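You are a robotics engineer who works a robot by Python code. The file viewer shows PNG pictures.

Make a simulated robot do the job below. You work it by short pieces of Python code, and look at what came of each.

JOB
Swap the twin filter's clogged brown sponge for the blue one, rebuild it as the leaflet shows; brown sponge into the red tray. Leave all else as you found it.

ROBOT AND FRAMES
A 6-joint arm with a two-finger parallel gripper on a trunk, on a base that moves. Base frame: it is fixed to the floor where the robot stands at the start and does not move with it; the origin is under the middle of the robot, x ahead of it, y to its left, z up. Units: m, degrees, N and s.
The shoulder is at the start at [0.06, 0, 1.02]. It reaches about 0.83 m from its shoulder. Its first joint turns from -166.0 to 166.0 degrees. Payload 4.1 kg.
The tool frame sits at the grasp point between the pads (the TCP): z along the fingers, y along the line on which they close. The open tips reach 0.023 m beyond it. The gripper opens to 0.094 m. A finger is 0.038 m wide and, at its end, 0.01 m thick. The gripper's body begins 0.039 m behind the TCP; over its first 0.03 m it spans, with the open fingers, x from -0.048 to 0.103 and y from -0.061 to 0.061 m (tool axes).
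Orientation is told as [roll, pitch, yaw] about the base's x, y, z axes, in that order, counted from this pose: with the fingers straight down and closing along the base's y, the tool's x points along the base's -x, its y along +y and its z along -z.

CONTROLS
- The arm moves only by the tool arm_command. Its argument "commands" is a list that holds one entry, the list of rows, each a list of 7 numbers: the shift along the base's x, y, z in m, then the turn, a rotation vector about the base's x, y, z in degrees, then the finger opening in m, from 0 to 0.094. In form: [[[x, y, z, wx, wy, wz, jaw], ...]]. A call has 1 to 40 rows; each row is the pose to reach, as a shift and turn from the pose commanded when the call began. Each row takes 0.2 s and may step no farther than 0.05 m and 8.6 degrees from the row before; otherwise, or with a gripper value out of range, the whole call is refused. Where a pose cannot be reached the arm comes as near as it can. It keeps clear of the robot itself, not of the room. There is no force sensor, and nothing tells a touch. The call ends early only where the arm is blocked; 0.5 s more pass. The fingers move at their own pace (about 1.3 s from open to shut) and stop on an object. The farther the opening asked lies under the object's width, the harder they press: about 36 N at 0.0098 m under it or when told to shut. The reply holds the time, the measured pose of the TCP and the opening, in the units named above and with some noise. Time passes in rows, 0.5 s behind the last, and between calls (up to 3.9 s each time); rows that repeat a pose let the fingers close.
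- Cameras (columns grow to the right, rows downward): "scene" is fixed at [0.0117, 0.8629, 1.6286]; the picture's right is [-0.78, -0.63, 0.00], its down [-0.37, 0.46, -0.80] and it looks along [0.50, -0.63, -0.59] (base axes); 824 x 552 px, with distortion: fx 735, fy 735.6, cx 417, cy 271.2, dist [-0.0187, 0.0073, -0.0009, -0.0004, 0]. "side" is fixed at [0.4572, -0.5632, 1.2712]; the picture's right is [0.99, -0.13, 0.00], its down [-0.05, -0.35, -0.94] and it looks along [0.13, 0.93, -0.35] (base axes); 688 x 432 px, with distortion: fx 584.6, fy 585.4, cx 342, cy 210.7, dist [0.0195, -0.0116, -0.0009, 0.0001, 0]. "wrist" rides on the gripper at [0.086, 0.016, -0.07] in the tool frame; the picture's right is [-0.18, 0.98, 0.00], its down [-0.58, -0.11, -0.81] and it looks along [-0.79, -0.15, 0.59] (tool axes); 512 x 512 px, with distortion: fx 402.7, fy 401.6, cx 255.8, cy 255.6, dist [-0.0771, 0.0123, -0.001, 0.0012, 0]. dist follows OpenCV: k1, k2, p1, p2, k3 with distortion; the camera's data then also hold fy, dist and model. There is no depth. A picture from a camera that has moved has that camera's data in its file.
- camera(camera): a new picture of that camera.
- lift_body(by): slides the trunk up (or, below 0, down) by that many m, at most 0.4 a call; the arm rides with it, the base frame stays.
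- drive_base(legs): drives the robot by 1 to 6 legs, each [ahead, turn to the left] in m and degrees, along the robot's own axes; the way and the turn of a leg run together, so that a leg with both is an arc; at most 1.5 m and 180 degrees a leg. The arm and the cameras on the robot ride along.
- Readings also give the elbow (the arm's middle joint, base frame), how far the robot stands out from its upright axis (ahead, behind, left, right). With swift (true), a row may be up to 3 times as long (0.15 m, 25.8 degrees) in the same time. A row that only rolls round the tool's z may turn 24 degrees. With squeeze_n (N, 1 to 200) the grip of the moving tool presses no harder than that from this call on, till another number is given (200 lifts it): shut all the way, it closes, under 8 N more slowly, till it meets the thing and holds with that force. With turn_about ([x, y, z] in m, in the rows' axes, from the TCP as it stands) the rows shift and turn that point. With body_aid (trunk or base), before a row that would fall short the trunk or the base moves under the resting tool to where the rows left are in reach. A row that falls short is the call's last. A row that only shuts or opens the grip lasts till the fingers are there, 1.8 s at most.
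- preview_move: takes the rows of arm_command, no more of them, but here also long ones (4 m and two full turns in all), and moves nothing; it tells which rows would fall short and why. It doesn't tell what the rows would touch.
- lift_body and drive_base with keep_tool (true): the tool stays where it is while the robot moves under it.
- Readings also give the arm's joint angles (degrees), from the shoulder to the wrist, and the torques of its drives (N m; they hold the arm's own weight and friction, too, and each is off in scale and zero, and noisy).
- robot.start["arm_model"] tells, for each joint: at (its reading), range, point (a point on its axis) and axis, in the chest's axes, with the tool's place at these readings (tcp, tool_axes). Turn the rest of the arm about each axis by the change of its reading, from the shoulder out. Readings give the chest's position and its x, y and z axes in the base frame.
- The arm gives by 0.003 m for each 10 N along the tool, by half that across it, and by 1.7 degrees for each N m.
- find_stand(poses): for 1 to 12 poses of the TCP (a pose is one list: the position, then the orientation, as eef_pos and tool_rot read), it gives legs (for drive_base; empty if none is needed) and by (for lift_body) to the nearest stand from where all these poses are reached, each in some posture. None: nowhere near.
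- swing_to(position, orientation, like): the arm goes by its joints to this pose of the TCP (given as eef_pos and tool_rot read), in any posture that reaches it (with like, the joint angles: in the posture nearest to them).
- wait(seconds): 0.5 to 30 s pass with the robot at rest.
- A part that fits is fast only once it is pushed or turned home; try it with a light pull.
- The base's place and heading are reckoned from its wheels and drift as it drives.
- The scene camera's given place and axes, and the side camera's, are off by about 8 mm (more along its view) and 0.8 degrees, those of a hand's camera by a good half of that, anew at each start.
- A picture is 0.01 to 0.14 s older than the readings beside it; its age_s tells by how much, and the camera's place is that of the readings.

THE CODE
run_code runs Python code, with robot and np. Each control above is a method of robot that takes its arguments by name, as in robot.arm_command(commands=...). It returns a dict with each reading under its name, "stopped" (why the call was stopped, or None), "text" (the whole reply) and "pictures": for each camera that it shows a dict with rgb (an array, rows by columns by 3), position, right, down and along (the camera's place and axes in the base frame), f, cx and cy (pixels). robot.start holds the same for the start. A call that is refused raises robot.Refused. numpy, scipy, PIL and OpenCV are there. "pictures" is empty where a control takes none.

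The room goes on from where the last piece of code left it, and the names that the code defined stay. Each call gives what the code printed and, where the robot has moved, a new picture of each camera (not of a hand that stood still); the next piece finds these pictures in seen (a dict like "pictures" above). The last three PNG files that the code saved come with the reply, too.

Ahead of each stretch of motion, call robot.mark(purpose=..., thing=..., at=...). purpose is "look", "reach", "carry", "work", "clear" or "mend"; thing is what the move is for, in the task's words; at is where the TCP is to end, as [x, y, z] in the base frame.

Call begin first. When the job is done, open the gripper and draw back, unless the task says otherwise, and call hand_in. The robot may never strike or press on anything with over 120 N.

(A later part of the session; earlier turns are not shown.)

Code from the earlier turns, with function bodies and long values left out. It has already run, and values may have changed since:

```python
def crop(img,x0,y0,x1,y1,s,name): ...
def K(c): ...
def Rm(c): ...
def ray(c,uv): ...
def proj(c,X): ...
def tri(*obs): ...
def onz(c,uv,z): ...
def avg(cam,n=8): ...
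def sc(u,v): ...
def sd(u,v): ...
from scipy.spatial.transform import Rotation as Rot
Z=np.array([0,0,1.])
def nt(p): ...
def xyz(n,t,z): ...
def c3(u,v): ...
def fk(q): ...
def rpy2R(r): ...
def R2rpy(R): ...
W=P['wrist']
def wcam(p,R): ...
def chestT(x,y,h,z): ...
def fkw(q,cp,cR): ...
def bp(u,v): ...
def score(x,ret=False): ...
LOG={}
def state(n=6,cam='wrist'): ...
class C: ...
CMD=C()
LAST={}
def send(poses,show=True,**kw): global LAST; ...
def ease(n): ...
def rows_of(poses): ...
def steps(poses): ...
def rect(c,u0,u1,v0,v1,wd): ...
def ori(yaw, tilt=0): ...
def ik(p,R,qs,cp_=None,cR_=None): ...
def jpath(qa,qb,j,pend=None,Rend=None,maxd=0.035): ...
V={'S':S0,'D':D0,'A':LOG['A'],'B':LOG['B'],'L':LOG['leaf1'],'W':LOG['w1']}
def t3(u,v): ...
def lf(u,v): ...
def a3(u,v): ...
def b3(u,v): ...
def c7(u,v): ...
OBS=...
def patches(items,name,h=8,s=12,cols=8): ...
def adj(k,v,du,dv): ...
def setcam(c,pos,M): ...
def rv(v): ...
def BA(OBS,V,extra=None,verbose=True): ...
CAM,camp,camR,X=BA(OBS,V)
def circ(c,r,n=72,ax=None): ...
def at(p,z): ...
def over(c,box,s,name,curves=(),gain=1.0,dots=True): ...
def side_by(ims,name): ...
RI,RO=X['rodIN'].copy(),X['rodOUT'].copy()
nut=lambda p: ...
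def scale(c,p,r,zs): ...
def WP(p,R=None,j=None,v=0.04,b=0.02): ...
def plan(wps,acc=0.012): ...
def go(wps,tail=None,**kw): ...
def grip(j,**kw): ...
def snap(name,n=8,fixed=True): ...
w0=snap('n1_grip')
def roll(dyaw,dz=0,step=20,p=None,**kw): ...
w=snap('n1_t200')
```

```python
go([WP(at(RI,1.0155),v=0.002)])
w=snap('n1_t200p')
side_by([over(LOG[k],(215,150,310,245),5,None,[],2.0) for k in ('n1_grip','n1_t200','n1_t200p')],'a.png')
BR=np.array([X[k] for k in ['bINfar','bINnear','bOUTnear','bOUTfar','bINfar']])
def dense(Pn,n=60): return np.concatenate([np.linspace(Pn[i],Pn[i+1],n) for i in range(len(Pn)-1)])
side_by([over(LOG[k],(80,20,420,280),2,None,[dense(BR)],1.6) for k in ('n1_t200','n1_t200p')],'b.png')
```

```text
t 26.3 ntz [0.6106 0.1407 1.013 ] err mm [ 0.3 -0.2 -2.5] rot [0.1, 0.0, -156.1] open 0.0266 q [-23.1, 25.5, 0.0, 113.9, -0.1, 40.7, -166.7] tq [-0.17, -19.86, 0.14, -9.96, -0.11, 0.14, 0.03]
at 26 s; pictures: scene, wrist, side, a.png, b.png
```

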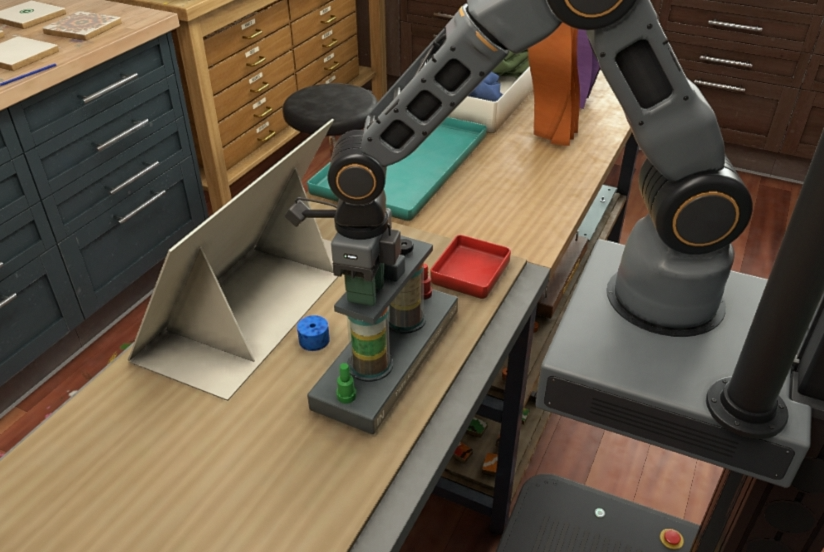

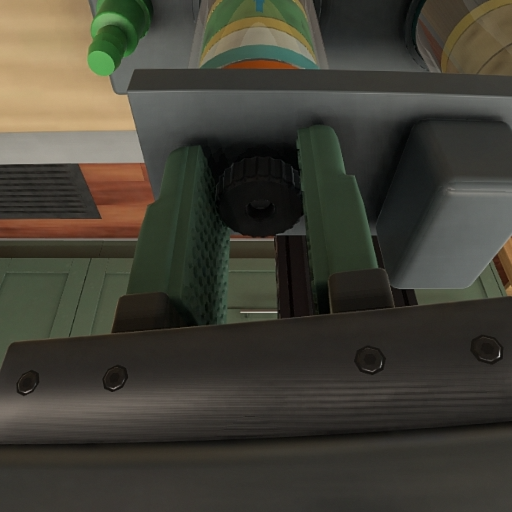

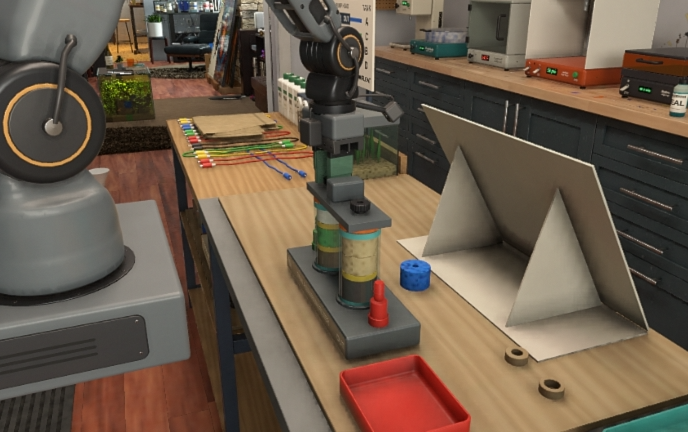

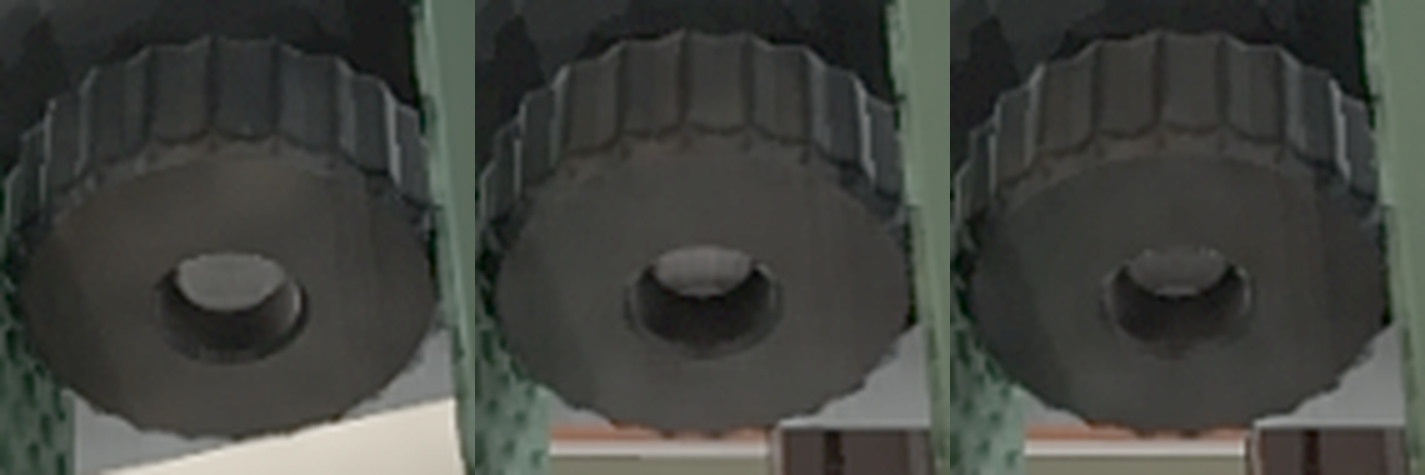

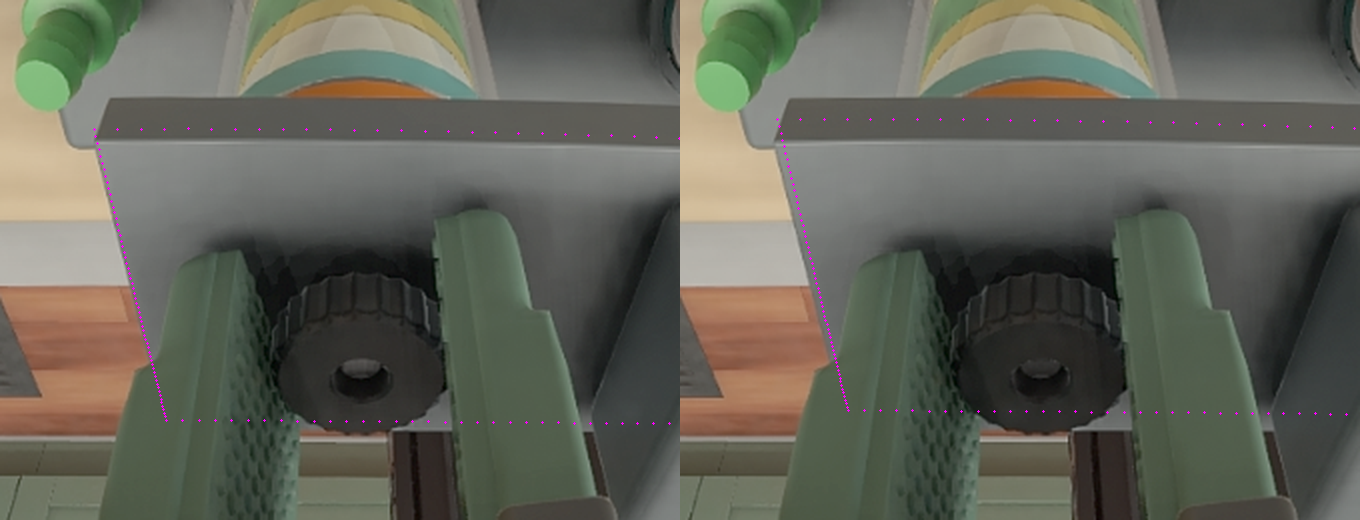

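```python
FT=(RI-RO)/np.linalg.norm(RI-RO);FT[2]=0;FN=np.cross(FT,Z);MID=(RI+RO)/2
FY=np.degrees(np.arctan2(FN[1],FN[0]))-14;print('filter yaw',FY)
def rectP(c,a,b,z): return dense(np.array([at(c+sa*a*FN+sb*b*FT,z) for sa,sb in [(1,1),(1,-1),(-1,-1),(-1,1),(1,1)]]),25)
H=[rectP(MID,.025,.014,.984),rectP(MID,.025,.014,1.008)]
side_by([over(CAM['A'],(320,45,430,170),5,None,H,1.5),over(CAM['B'],(120,60,250,215),4,None,H,1.5),over(CAM['D'],(315,165,375,215),8,None,H,1.3)],'a.png')
ct=setcam(W,camp,camR)
def onplane(c,uv,ax,val):
    o,d=ray(c,uv);return o+d*(val-o[ax])/d[ax]
for uv in [(128+678/4,100+118/4),(128+800/4,100+103/4),(128+862/4,100+295/4),(128+905/4,100+303/4),(128+995/4,100+672/4),(128+1035/4,100+690/4),(128+290/4,100+182/4),(128+125/4,100+398/4),(128+80/4,100+420/4)]:
    print(onplane(ct,uv,0,0.0183))
```

```text
filter yaw -1.7510680801635647
[0.0183 0.0142 0.0226]
[0.0183 0.0226 0.0222]
[0.0183 0.0241 0.0024]
[0.0183 0.0265 0.0011]
[ 0.0183  0.0269 -0.0261]
[ 0.0183  0.0286 -0.0275]
[ 0.0183 -0.0139  0.0224]
[ 0.0183 -0.0236  0.0026]
[ 0.0183 -0.0266  0.0012]
at 26 s; pictures: a.png
```

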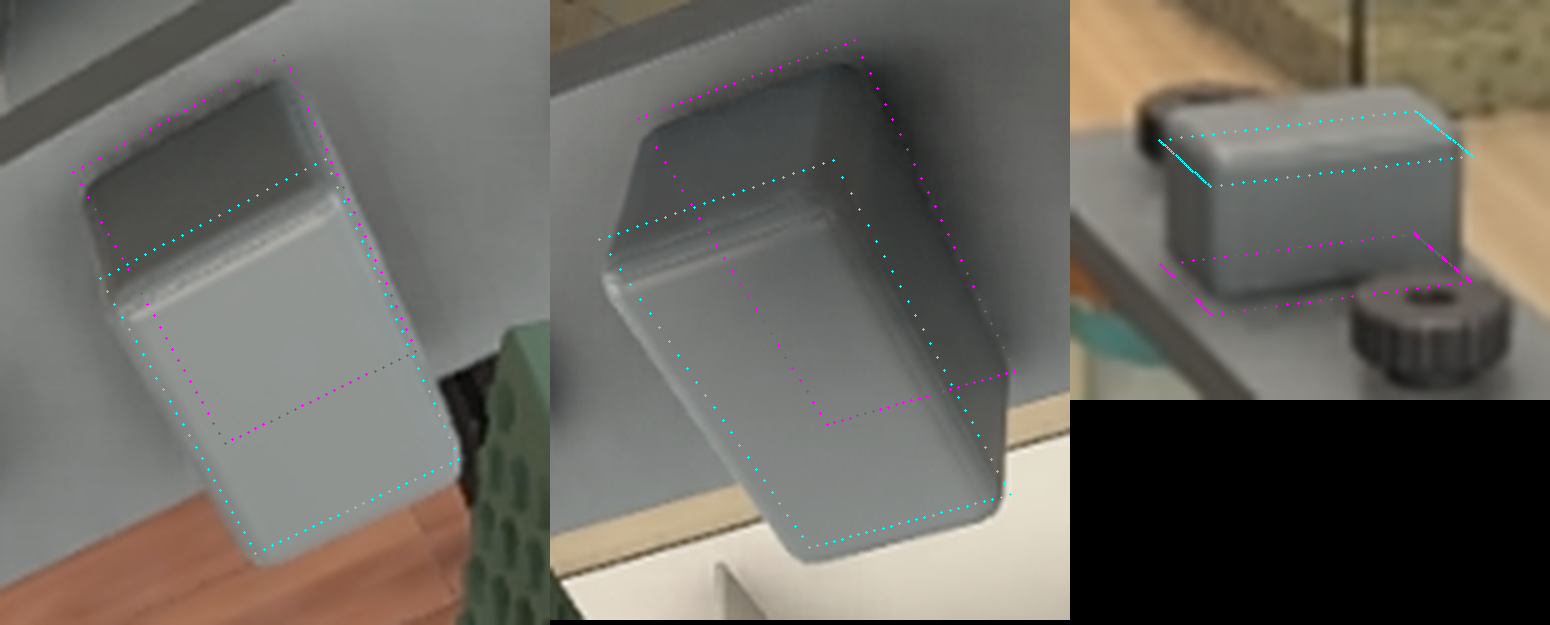

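```python
def rollposes(p0,p1,R,j,dyaw,step=23.5):
    n=int(np.ceil(abs(dyaw)/step));return [(p0+(p1-p0)*s,Rot.from_euler('z',dyaw*s,degrees=True).as_matrix()@R,j) for s in np.linspace(0,1,n+1)[1:]]
def rewind(p,dyaw):
    ps=[(p,CMD.R,0.036)] if np.linalg.norm(p-CMD.p)<1e-6 else [(p,CMD.R,CMD.j),(p,CMD.R,0.036)]
    ps+=rollposes(p,p,CMD.R,0.036,dyaw);return ps
def stroke(P0,zg,ang,dz):
    p=at(P0,zg);ps=rewind(p,-ang);R=ps[-1][1];ps.append((p,R,0.0));send(ps,show=False)
    return send(rollposes(p,p+dz*Z,R,0.0,ang))
stroke(RI,1.0112,328,0.003)
w=snap('n1_s2')
side_by([over(LOG[k],(215,150,310,245),5,None,[],2.0) for k in ('n1_grip','n1_t200','n1_s2')],'a.png')
```

```text
t 35.2 ntz [0.61   0.1407 1.0138] err mm [-0.4 -0.2 -0.4] rot [0.0, -0.3, -156.1] open 0.0267 q [-22.9, 25.4, 0.0, 113.7, 0.2, 41.0, -167.1] tq [1.87, -14.34, -0.08, -6.12, -0.19, -0.13, -0.09]
at 35 s; pictures: scene, wrist, side, a.png
```

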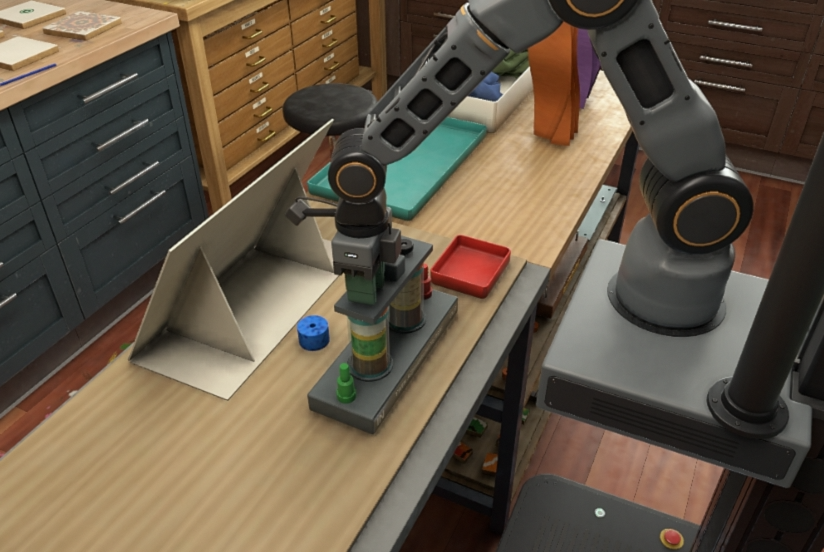

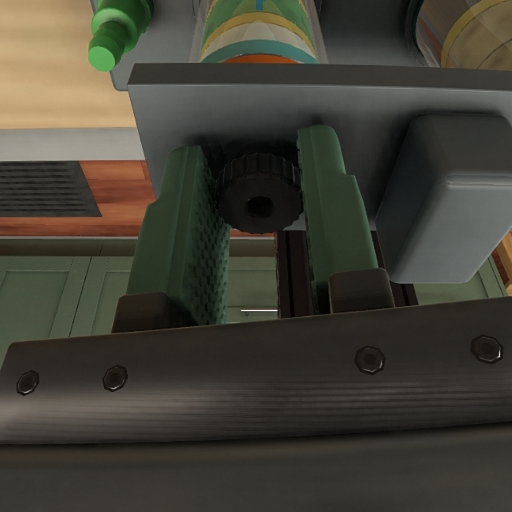

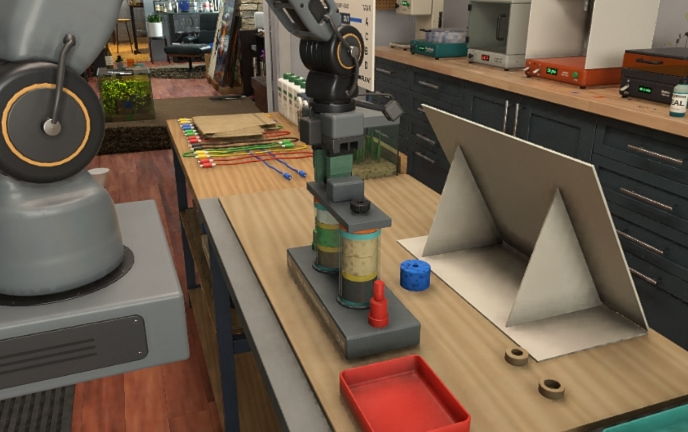

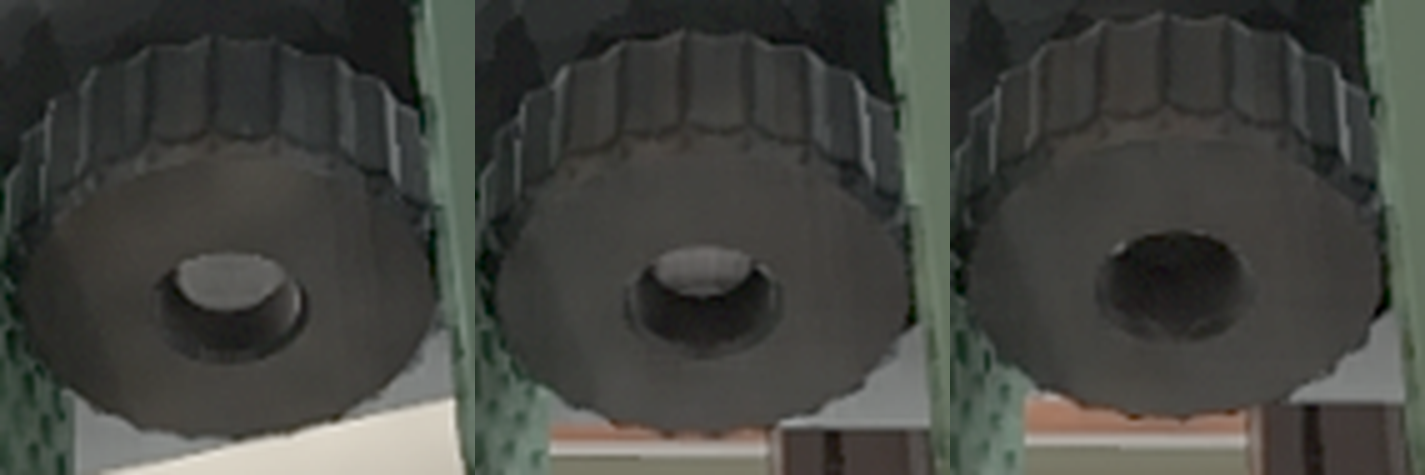

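```python
robot.mark(purpose='carry',thing='thumb nut',at=list(xyz(0.695,-0.205,0.84)))
r=go([WP(at(RI,1.0195),v=0.003)])
ez=r['eef_pos'][2]-CMD.p[2];print(ez)
if ez>-0.0025:
    PN1=xyz(0.695,-0.205,0)
    go([WP(at(RI,1.075),v=0.02,b=0.025),WP(xyz(0.66,-0.04,1.07),ori(110),b=0.06),WP(at(PN1,0.95),ori(25),b=0.05),WP(at(PN1,0.852),ori(0),v=0.03)])
w=snap('n1_abovetable')
over(w,(128,100,400,320),4,'a.png',[],1.8)
PN1=xyz(0.695,-0.205,0)
over(w['D'],(430,280,600,432),6,'b.png',[circ(at(PN1,.813),.009),circ(at(PN1,.852-.027),.009)],1.3)
```

```text
t 35.8 ntz [0.6101 0.1408 1.0139] err mm [-0.2 -0.1 -5.6] rot [0.1, -0.4, -156.0] open 0.0267 q [-23.0, 25.2, 0.0, 113.8, 0.1, 41.2, -167.0] tq [0.44, -21.37, -0.32, -10.21, -0.12, 0.19, -0.01]
-0.005600000000000049
at 36 s; pictures: scene, wrist, side, a.png, b.png
```

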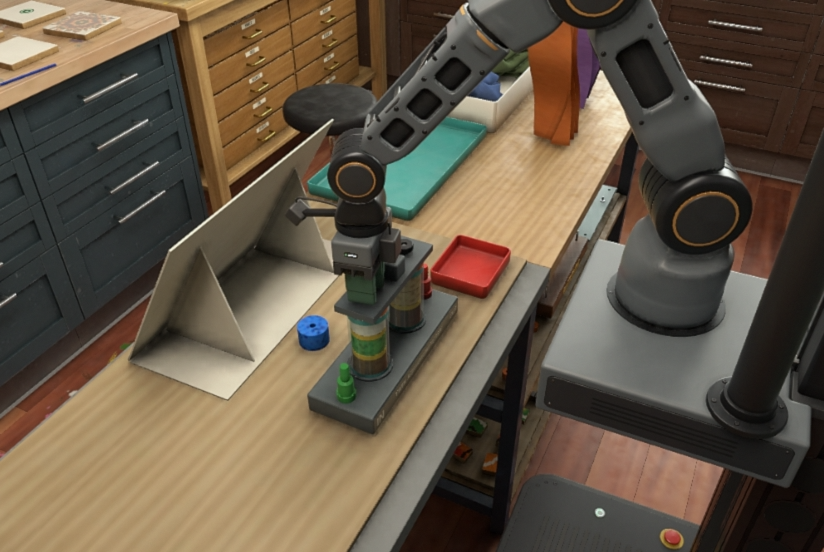

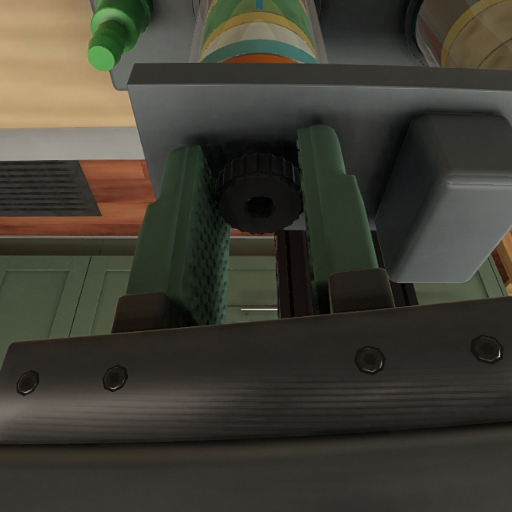

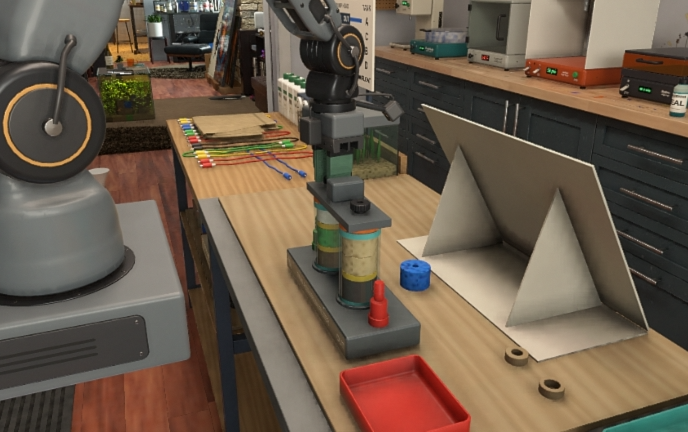

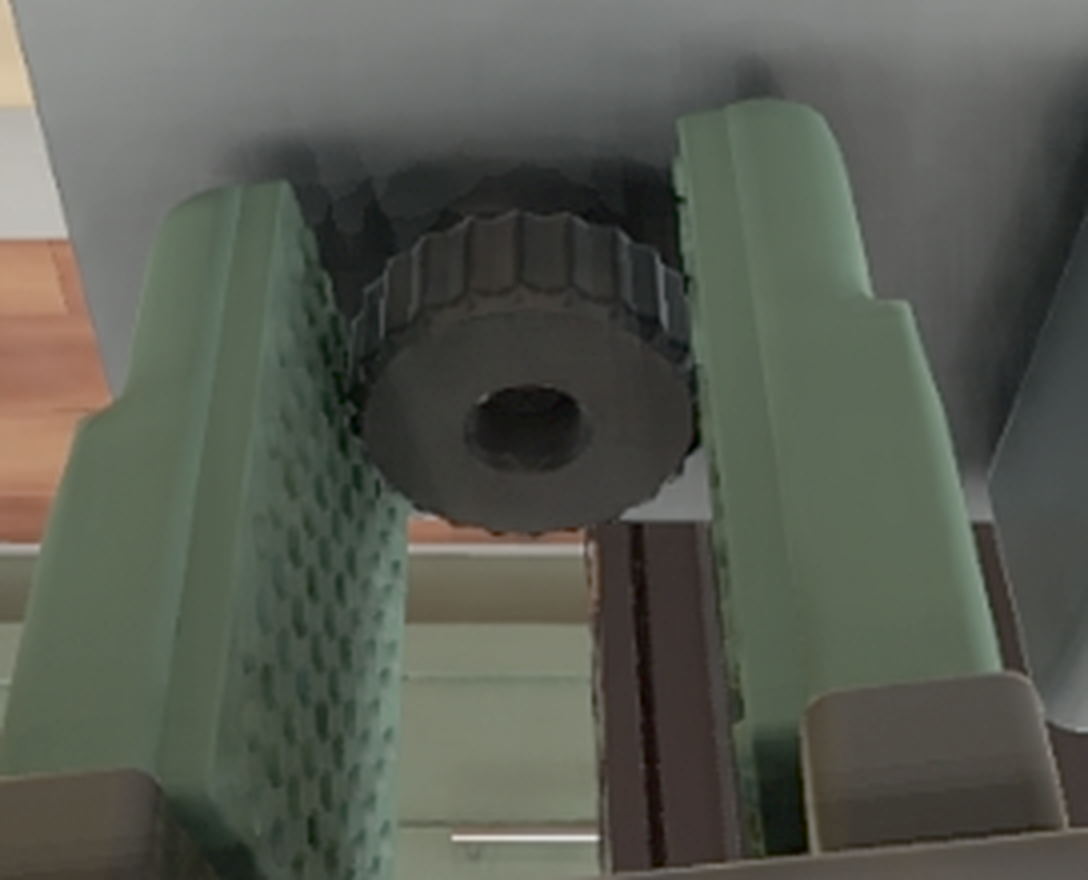

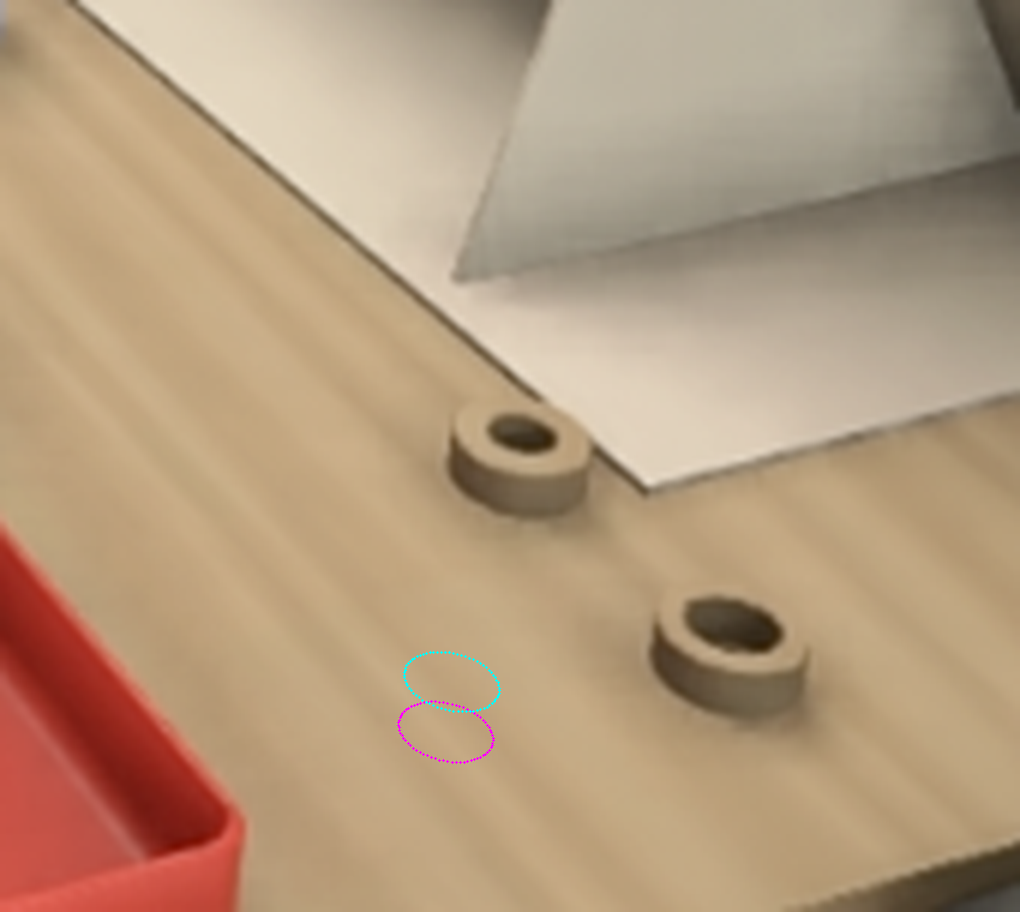

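```python
PITCH=0.0015
robot.mark(purpose='work',thing='thumb nut',at=list(at(RI,1.016)))
def unscrew_stroke(P0,zg,ang=328,pull=0.0035):
    p=at(P0,zg);ps=rewind(p,-ang);R=ps[-1][1];ps.append((p,R,0.0));send(ps,show=False,squeeze_n=25)
    p1=p+(PITCH*ang/360+0.0005)*Z;ps=rollposes(p,p1,R,0.0,ang);ps.append((p1+pull*Z,ps[-1][1],0.0))
    r=send(ps);return r['eef_pos'][2]-CMD.p[2]
turned1=528
ez=unscrew_stroke(RI,1.0105+PITCH*turned1/360);turned1+=328
w=snap('n1_s3')
side_by([over(LOG[k],(215,150,310,245),5,None,[],2.4) for k in ('n1_t200','n1_abovetable','n1_s3')],'a.png')
```

```text
t 45.0 ntz [0.6101 0.1406 1.0148] err mm [-0.2 -0.3 -3.3] rot [-0.1, -0.2, -156.2] open 0.0267 q [-23.0, 25.2, 0.0, 113.9, 0.1, 41.1, -166.9] tq [0.05, -20.09, 0.32, -10.98, 0.09, -0.4, -0.09]
at 45 s; pictures: scene, wrist, side, a.png
```

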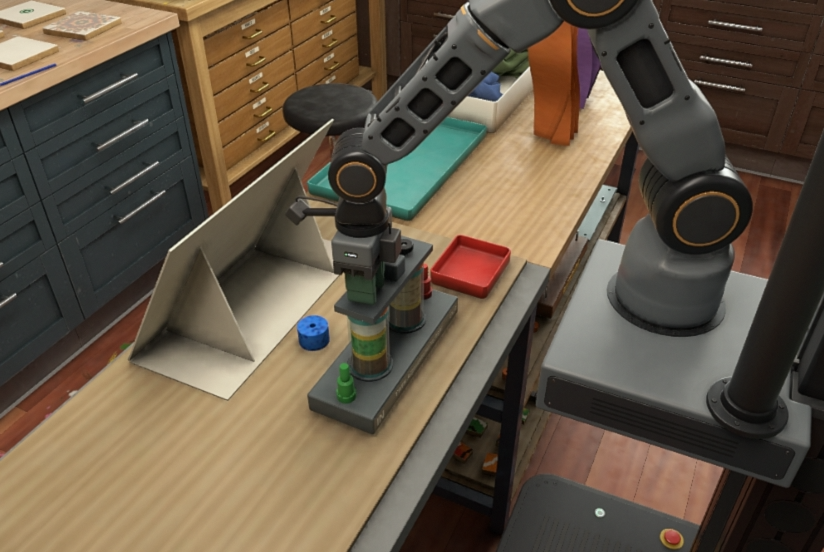

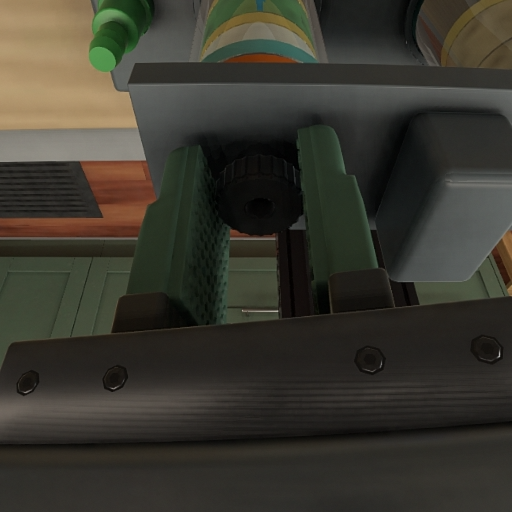

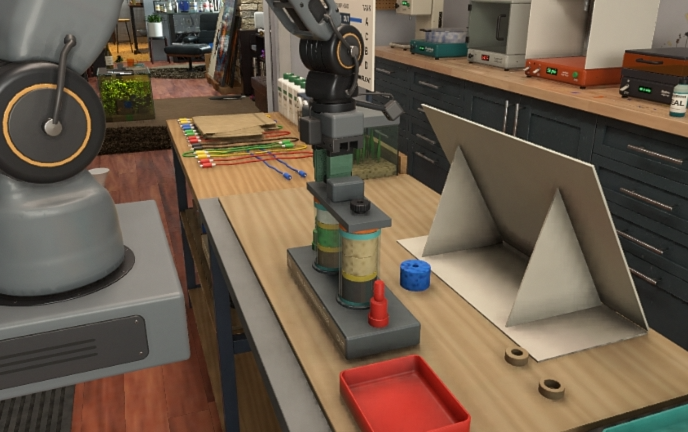

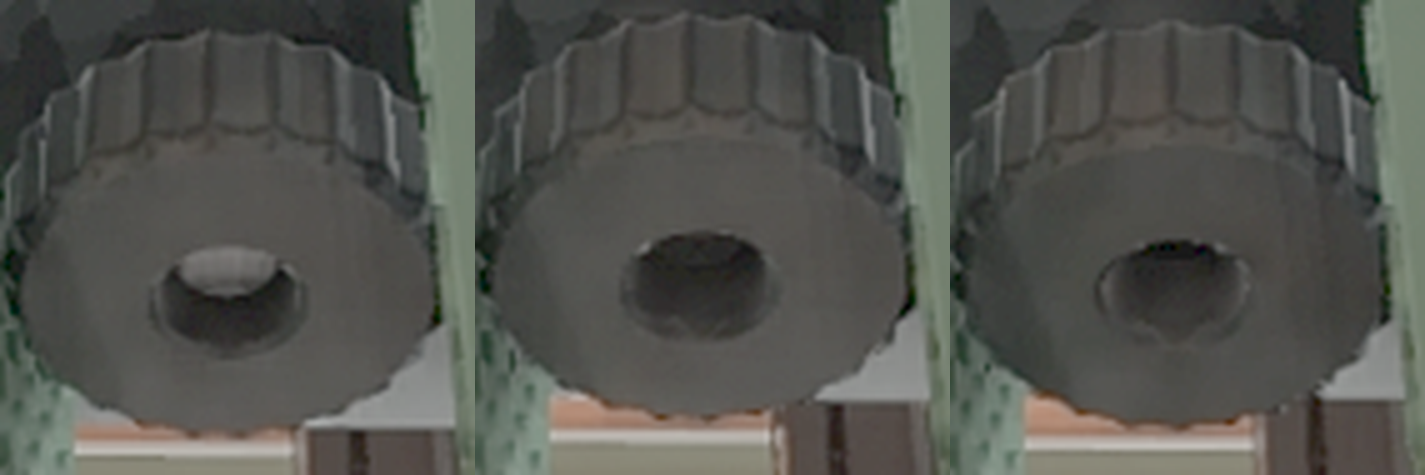

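```python
for i in range(3):
    ez=unscrew_stroke(RI,1.0105+PITCH*turned1/360);turned1+=328
    print(turned1,ez)
    if ez>-0.002 and LAST['joint torques'][1]>-17.5: break
w=snap('n1_s4')
side_by([over(LOG[k],(215,120,310,245),5,None,[],2.4) for k in ('n1_t200','n1_s3','n1_s4')],'a.png')
over(w['D'],(290,120,400,240),8,'b.png',[],1.3)
```

```text
t 53.7 ntz [0.6106 0.1407 1.0158] err mm [ 0.3 -0.2 -3.6] rot [-0.1, -0.3, -156.1] open 0.0271 q [-23.0, 25.2, 0.0, 113.6, 0.1, 41.5, -167.1] tq [0.53, -19.58, -0.08, -10.08, 0.06, -0.35, -0.02]
1184 -0.0036333333333333773
t 62.4 ntz [0.6094 0.1395 1.0218] err mm [-1.  -1.4  1. ] rot [-0.2, 0.3, -156.0] open 0.0271 q [-22.9, 24.4, 0.0, 113.8, 0.0, 41.7, -167.1] tq [0.41, -13.63, -0.05, -6.49, -0.05, 0.03, -0.04]
1512 0.001000000000000112
at 62 s; pictures: scene, wrist, side, a.png, b.png
```

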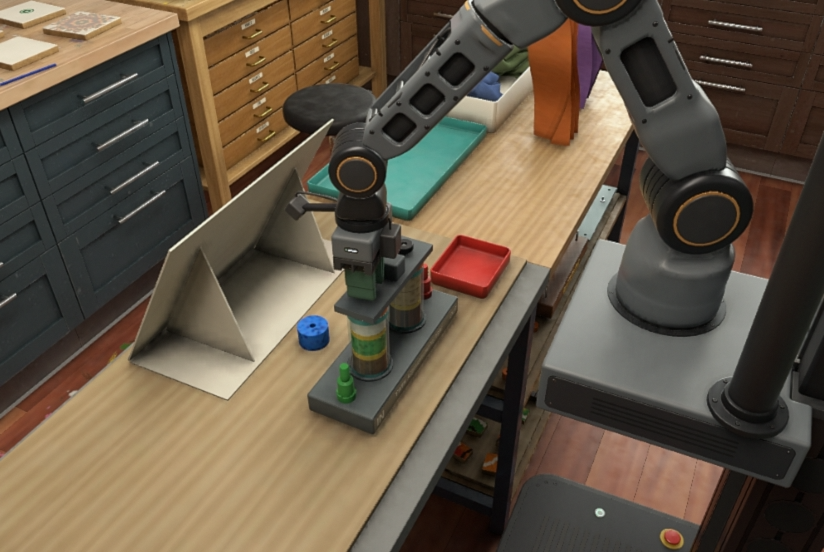

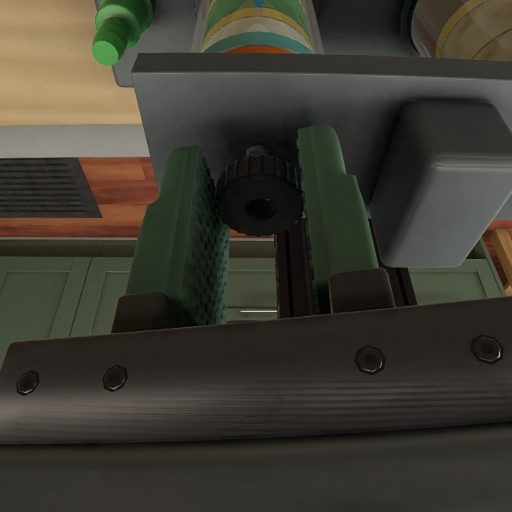

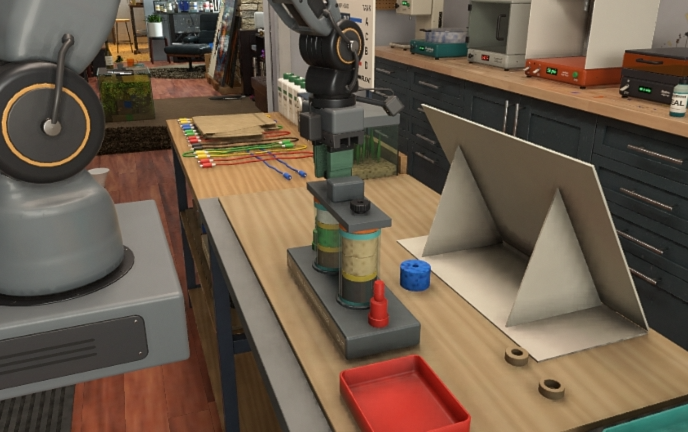

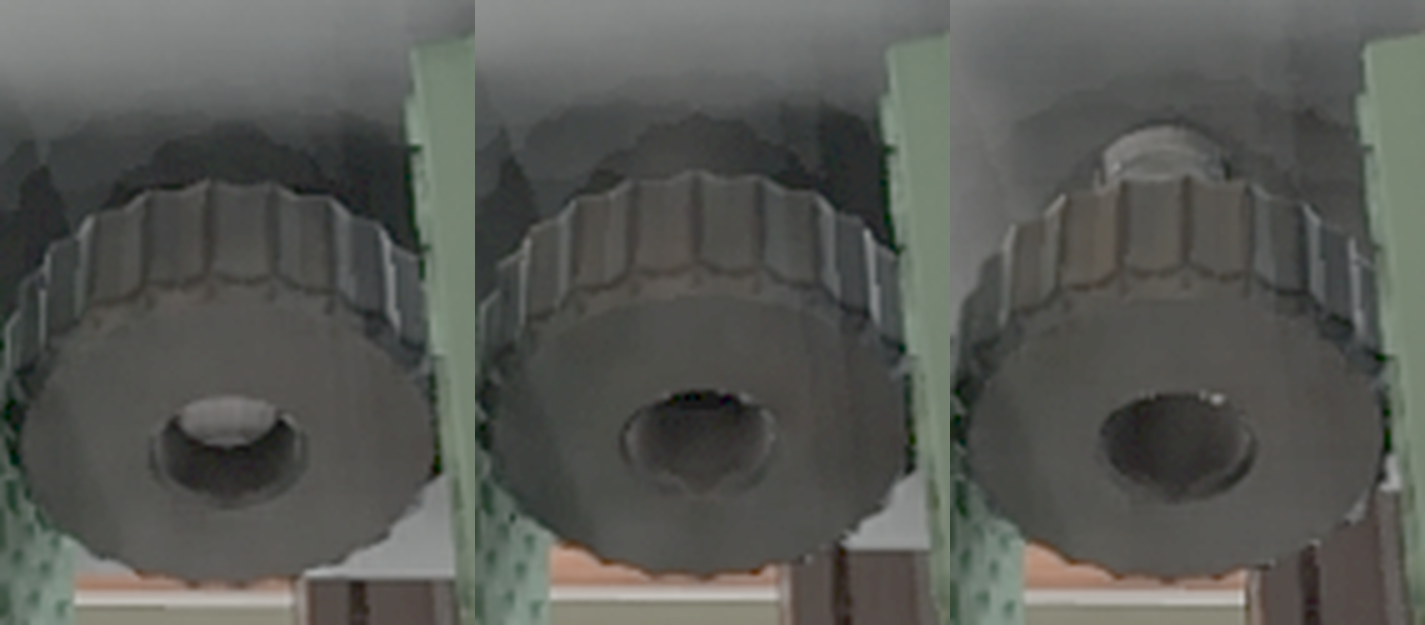

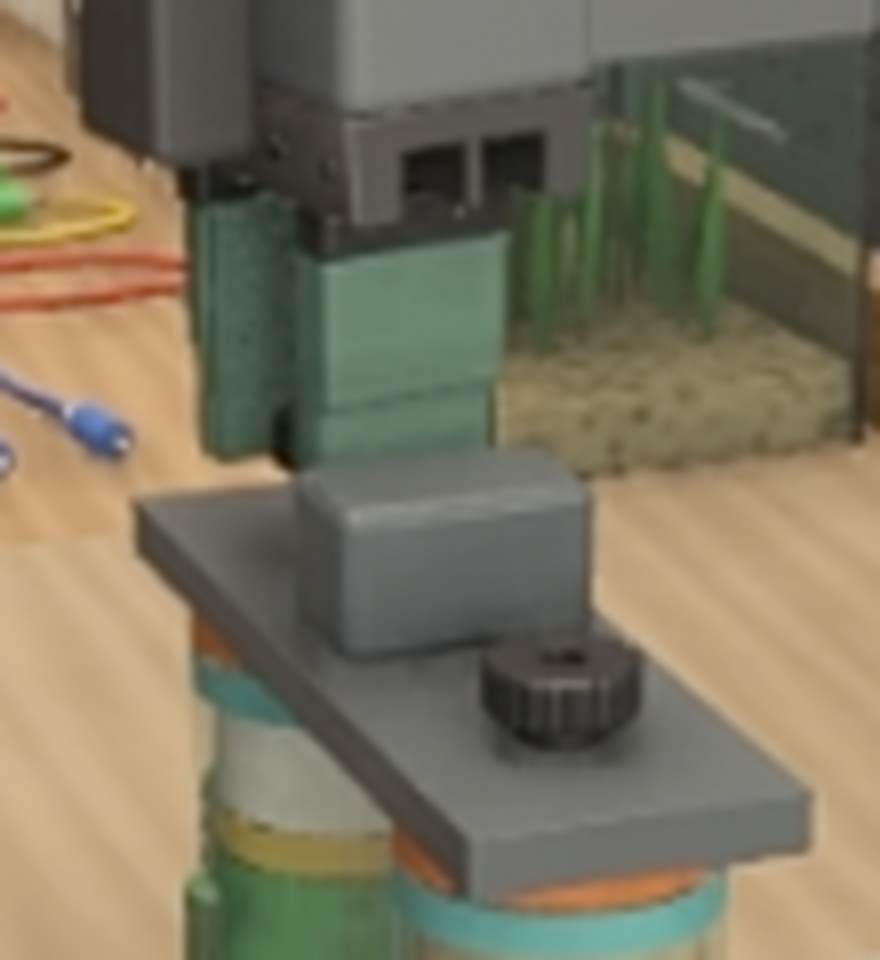

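```python
robot.mark(purpose='carry',thing='thumb nut',at=list(xyz(0.695,-0.205,0.84)))
PN1=xyz(0.695,-0.205,0)
wps=[WP(at(RI,1.075),v=0.02,b=0.025),WP(xyz(0.665,-0.04,1.07),ori(110),b=0.06),WP(at(PN1,0.96),ori(25),b=0.05),WP(at(PN1,0.87),ori(0),v=0.03,b=0.005),WP(at(PN1,0.843),v=0.008)]
ps=plan(wps);print(len(ps),robot.preview_move(commands=[rows_of(ps)])['text'])
send(ps)
w=snap('n1_abovetable')
over(w,(128,100,400,320),4,'a.png',[],1.8)
over(w['D'],(450,320,580,432),8,'b.png',[circ(at(PN1,.813),.009),circ(at(PN1,.843-.027),.009)],1.3)
```

```text
33 every row is in reach
t 69.3 ntz [ 0.6938 -0.2061  0.844 ] err mm [-1.2 -1.1  1. ] rot [0.3, -0.2, 14.1] open 0.0271 q [21.8, 59.3, 0.0, 87.9, 0.5, 32.8, -22.3] tq [0.39, -19.75, -0.08, -5.07, 0.04, -0.02, -0.01]
at 69 s; pictures: scene, wrist, side, a.png, b.png
```

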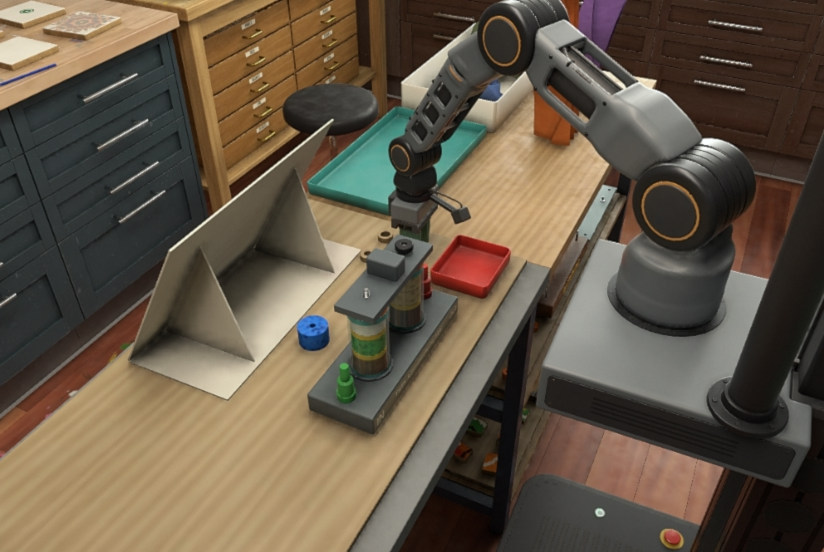

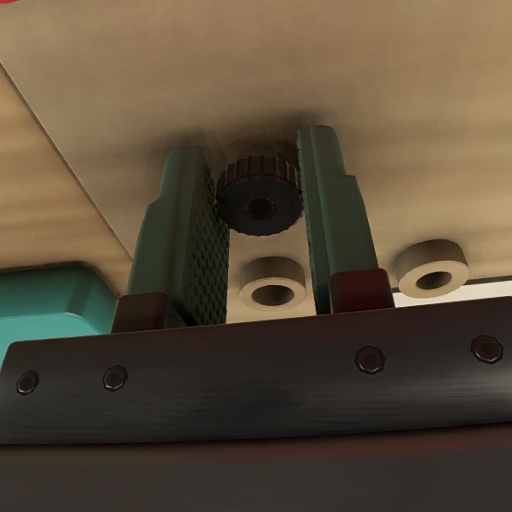

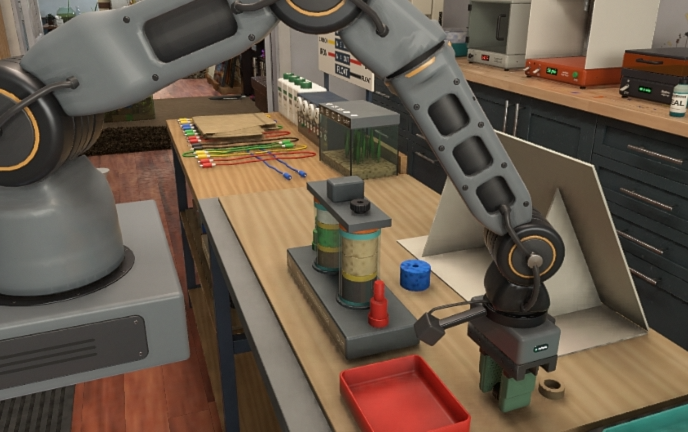

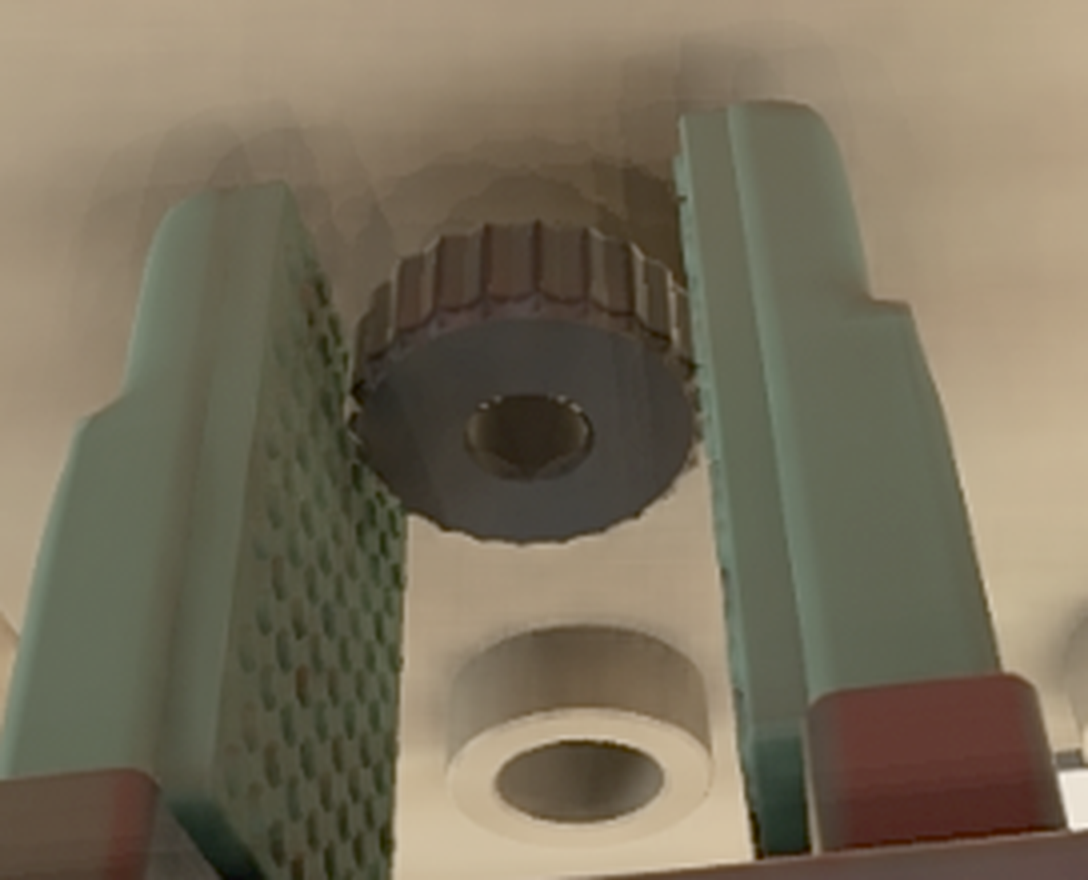

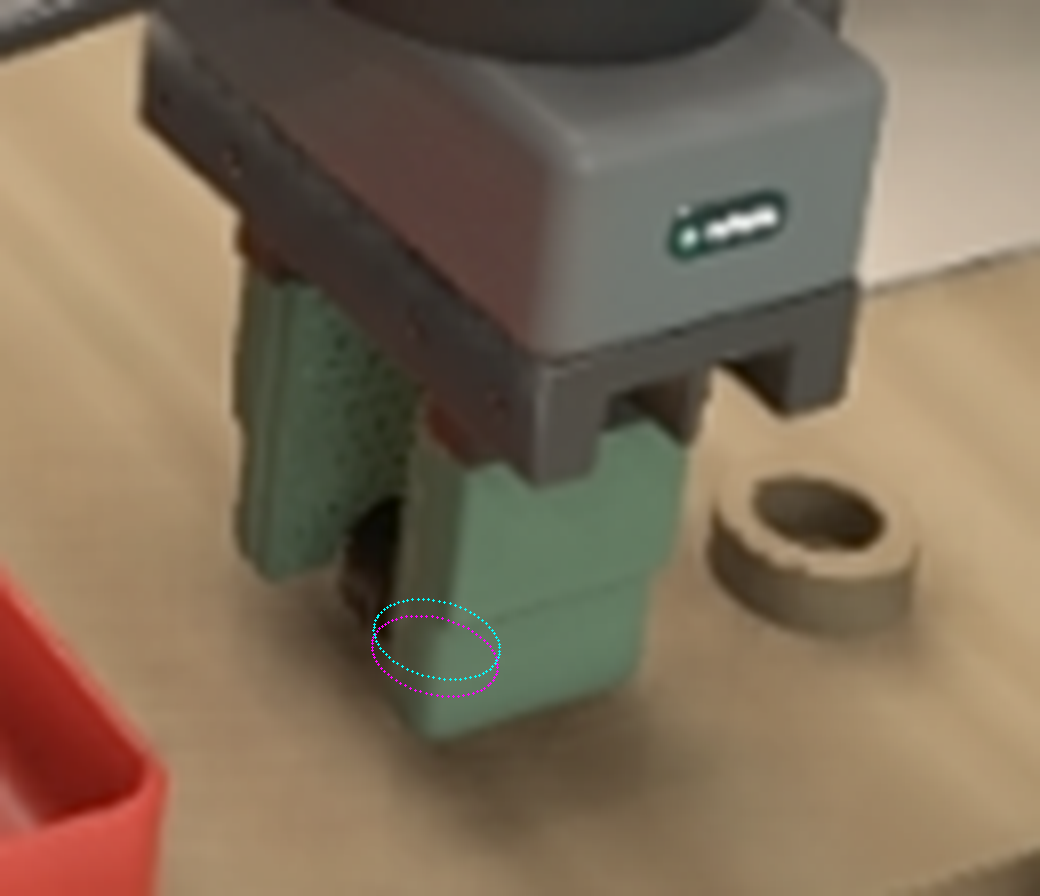

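```python
V['E']=LOG['n1_abovetable'];OBS['ring1']['E']=(128+580.5/4-.5,100+782/4-.5);OBS['ring2']['E']=(433.5,281)
V['F']=LOG['n1_pre'];OBS['rodIN']['F']=(128+530/4-.5,100+(342+80)/4-.5)
patches([('r2',V['E']['rgb'],OBS['ring2']['E']),('r1',V['E']['rgb'],OBS['ring1']['E']),('rod',V['F']['rgb'],OBS['rodIN']['F']),('g',V['F']['rgb'],(421,11)),('b',V['F']['rgb'],(381,214)),('b2',V['F']['rgb'],(360,54))],'b.png',h=24,s=6,cols=3)
del OBS['rodIN']['F'];del V['F']
CAM,camp_,camR_,X2=BA(OBS,V)
over(CAM['E'],(220,220,490,320),5,'a.png',[circ(X2['ring1'],.014),circ(at(X2['ring1'],.813),.014),circ(X2['ring2'],.014),circ(at(X2['ring2'],.813),.014)],1.0)
```

```text
baseINfar A [-1.29  0.76]
   baseINfar B [-0.96 -0.45]
   f1 [ 0.09 -0.15]
   f2 [-0.38 -0.98]
   f3 [-0.51  0.04]
   f4 [0.24 1.41]
cost 11.595295830179385 hand [ 2.6424 -0.6632 -1.752 ] [ 0.1234 -0.1951 -0.424 ] sd [0.7778 0.3735 0.9785] fing [-0.1629  0.9633  0.1159]
S [ 3.4785 -5.2783  8.6607] [ 1.2693 -0.3445 -0.2629] D [-2.3114 -7.0499  3.8915] [ 0.3868 -0.1788 -0.0129]
A [ 0.0497 -0.1455 -0.0156] [-0.0013 -0.0164  0.0225]
B [-0.0413  0.1468 -0.1013] [-0.0098  0.0106  0.0091]
L [-0.0019  0.0004 -0.0031] [-0.0005 -0.0002 -0.0022]
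W [ 0.0945 -0.0044  0.0703] [ 0.0135 -0.0244 -0.0167]
E [-0.1023  0.016   0.036 ] [-0.0066 -0.0018  0.0112]
rodIN [0.6102 0.141  0.9965] [0.5 0.4 1. ]
rodOUT [0.6068 0.0252 0.9965] [0.5 0.5 1. ]
bINfar [0.6419 0.1766 0.9841] [0.5 0.4 1. ]
bINnear [0.5803 0.1786 0.9841] [0.6 0.5 1. ]
bOUTnear [ 0.5745 -0.0101  0.9841] [0.6 0.4 1. ]
bOUTfar [ 0.636  -0.0121  0.9841] [0.5 0.4 1. ]
green [0.6125 0.2107 0.9112] [0.7 0.6 1.3]
gusR [ 0.7952 -0.0731  0.8149] [1.3 0.9 1.6]
gusL [0.7982 0.1783 0.8149] [1.4 1.1 1.6]
footR [ 0.785  -0.1569  0.8133] [1.2 0.7 1.4]
ring1 [ 0.7599 -0.2108  0.8233] [1.2 0.5 1.3]
ring2 [ 0.762  -0.141   0.8235] [1.1 0.8 1.3]
blue [0.7381 0.095  0.8453] [0.9 1.  1.5]
baseOUTfar [ 0.6577 -0.0661  0.8477] [2.3 2.9 2.9]
baseINfar [0.6658 0.23   0.8476] [1.2 1.2 2.4]
topL [0.83   0.2622 1.0755] [1.8 1.8 1.9]
topR [ 0.825  -0.1573  1.0767] [1.7 1.8 1.7]
footL [0.7889 0.2624 0.8133] [1.3 1.3 1.5]
at 69 s; pictures: b.png, a.png
```

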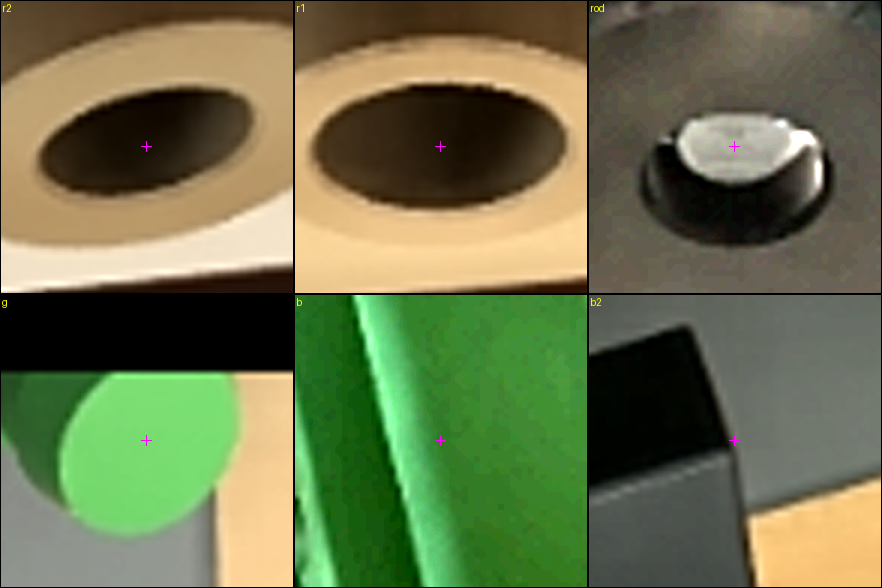

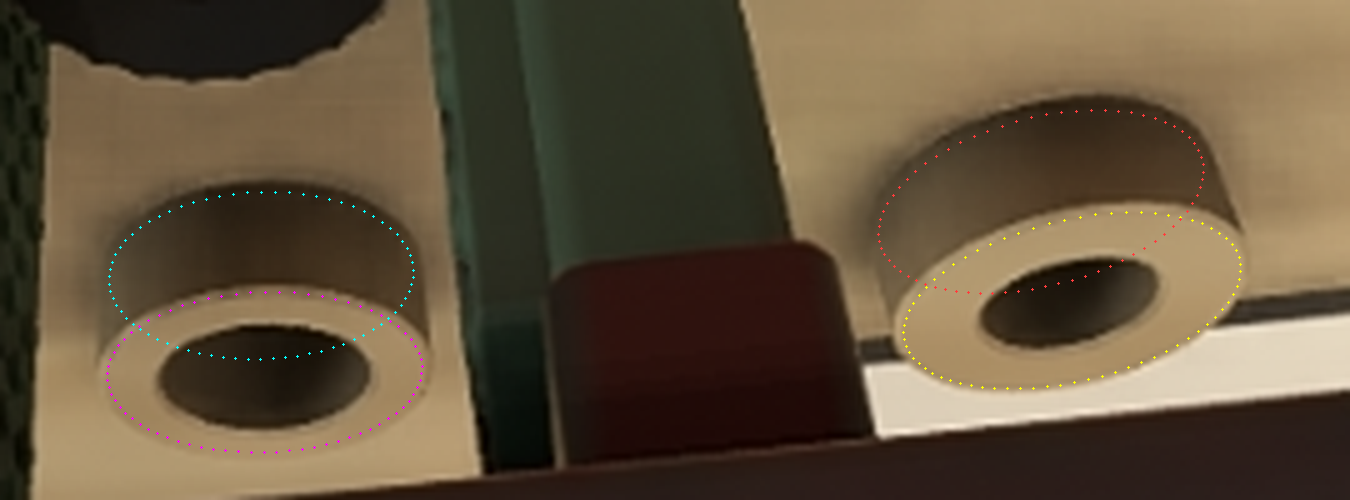

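```python
camp,camR=camp_,camR_;ZT=0.8125
go([WP(at(PN1,0.8388),v=0.003)],tail=0.04)
w=snap('n1_down',fixed=False)
over(w,(128,100,400,320),3,'a.png',[circ(at(PN1,ZT+.015),.0135)],1.5)
robot.mark(purpose='reach',thing='thumb nut',at=list(at(RO,1.0105)))
wps=[WP(at(PN1,0.97),ori(-25),0.04,b=0.04),WP(xyz(0.665,-0.12,1.075),ori(-85),b=0.05),WP(at(RO,1.07),ori(-150),b=0.02),WP(at(RO,1.035),ori(-158),0.038,b=0.003),WP(at(RO,1.0105),v=0.01)]
ps=plan(wps);t=robot.preview_move(commands=[rows_of(ps)])['text'];print(len(ps),t)
if 'every' in t:
    send(ps);w=snap('n2_pre')
    over(w,(128,100,400,320),3,'b.png',[circ(at(RO,.9995),.0135),circ(RO,.003,24)],1.8)
```

```text
t 70.4 ntz [ 0.694  -0.2064  0.8402] err mm [-1.  -1.4  1.4] rot [0.2, -0.2, 14.1] open 0.0399 q [21.8, 59.8, 0.0, 87.6, 0.5, 32.5, -22.3] tq [0.19, -19.03, -0.04, -5.5, 0.05, 0.0, -0.06]
26 every row is in reach
t 76.0 ntz [0.606  0.025  1.0102] err mm [-0.8 -0.3 -0.3] rot [0.2, 0.1, -144.1] open 0.0386 q [-7.0, 21.0, 0.0, 121.7, -0.2, 37.1, 165.3] tq [0.28, -12.61, 0.06, -5.6, 0.08, -0.06, -0.07]
at 76 s; pictures: scene, wrist, side, a.png, b.png
```

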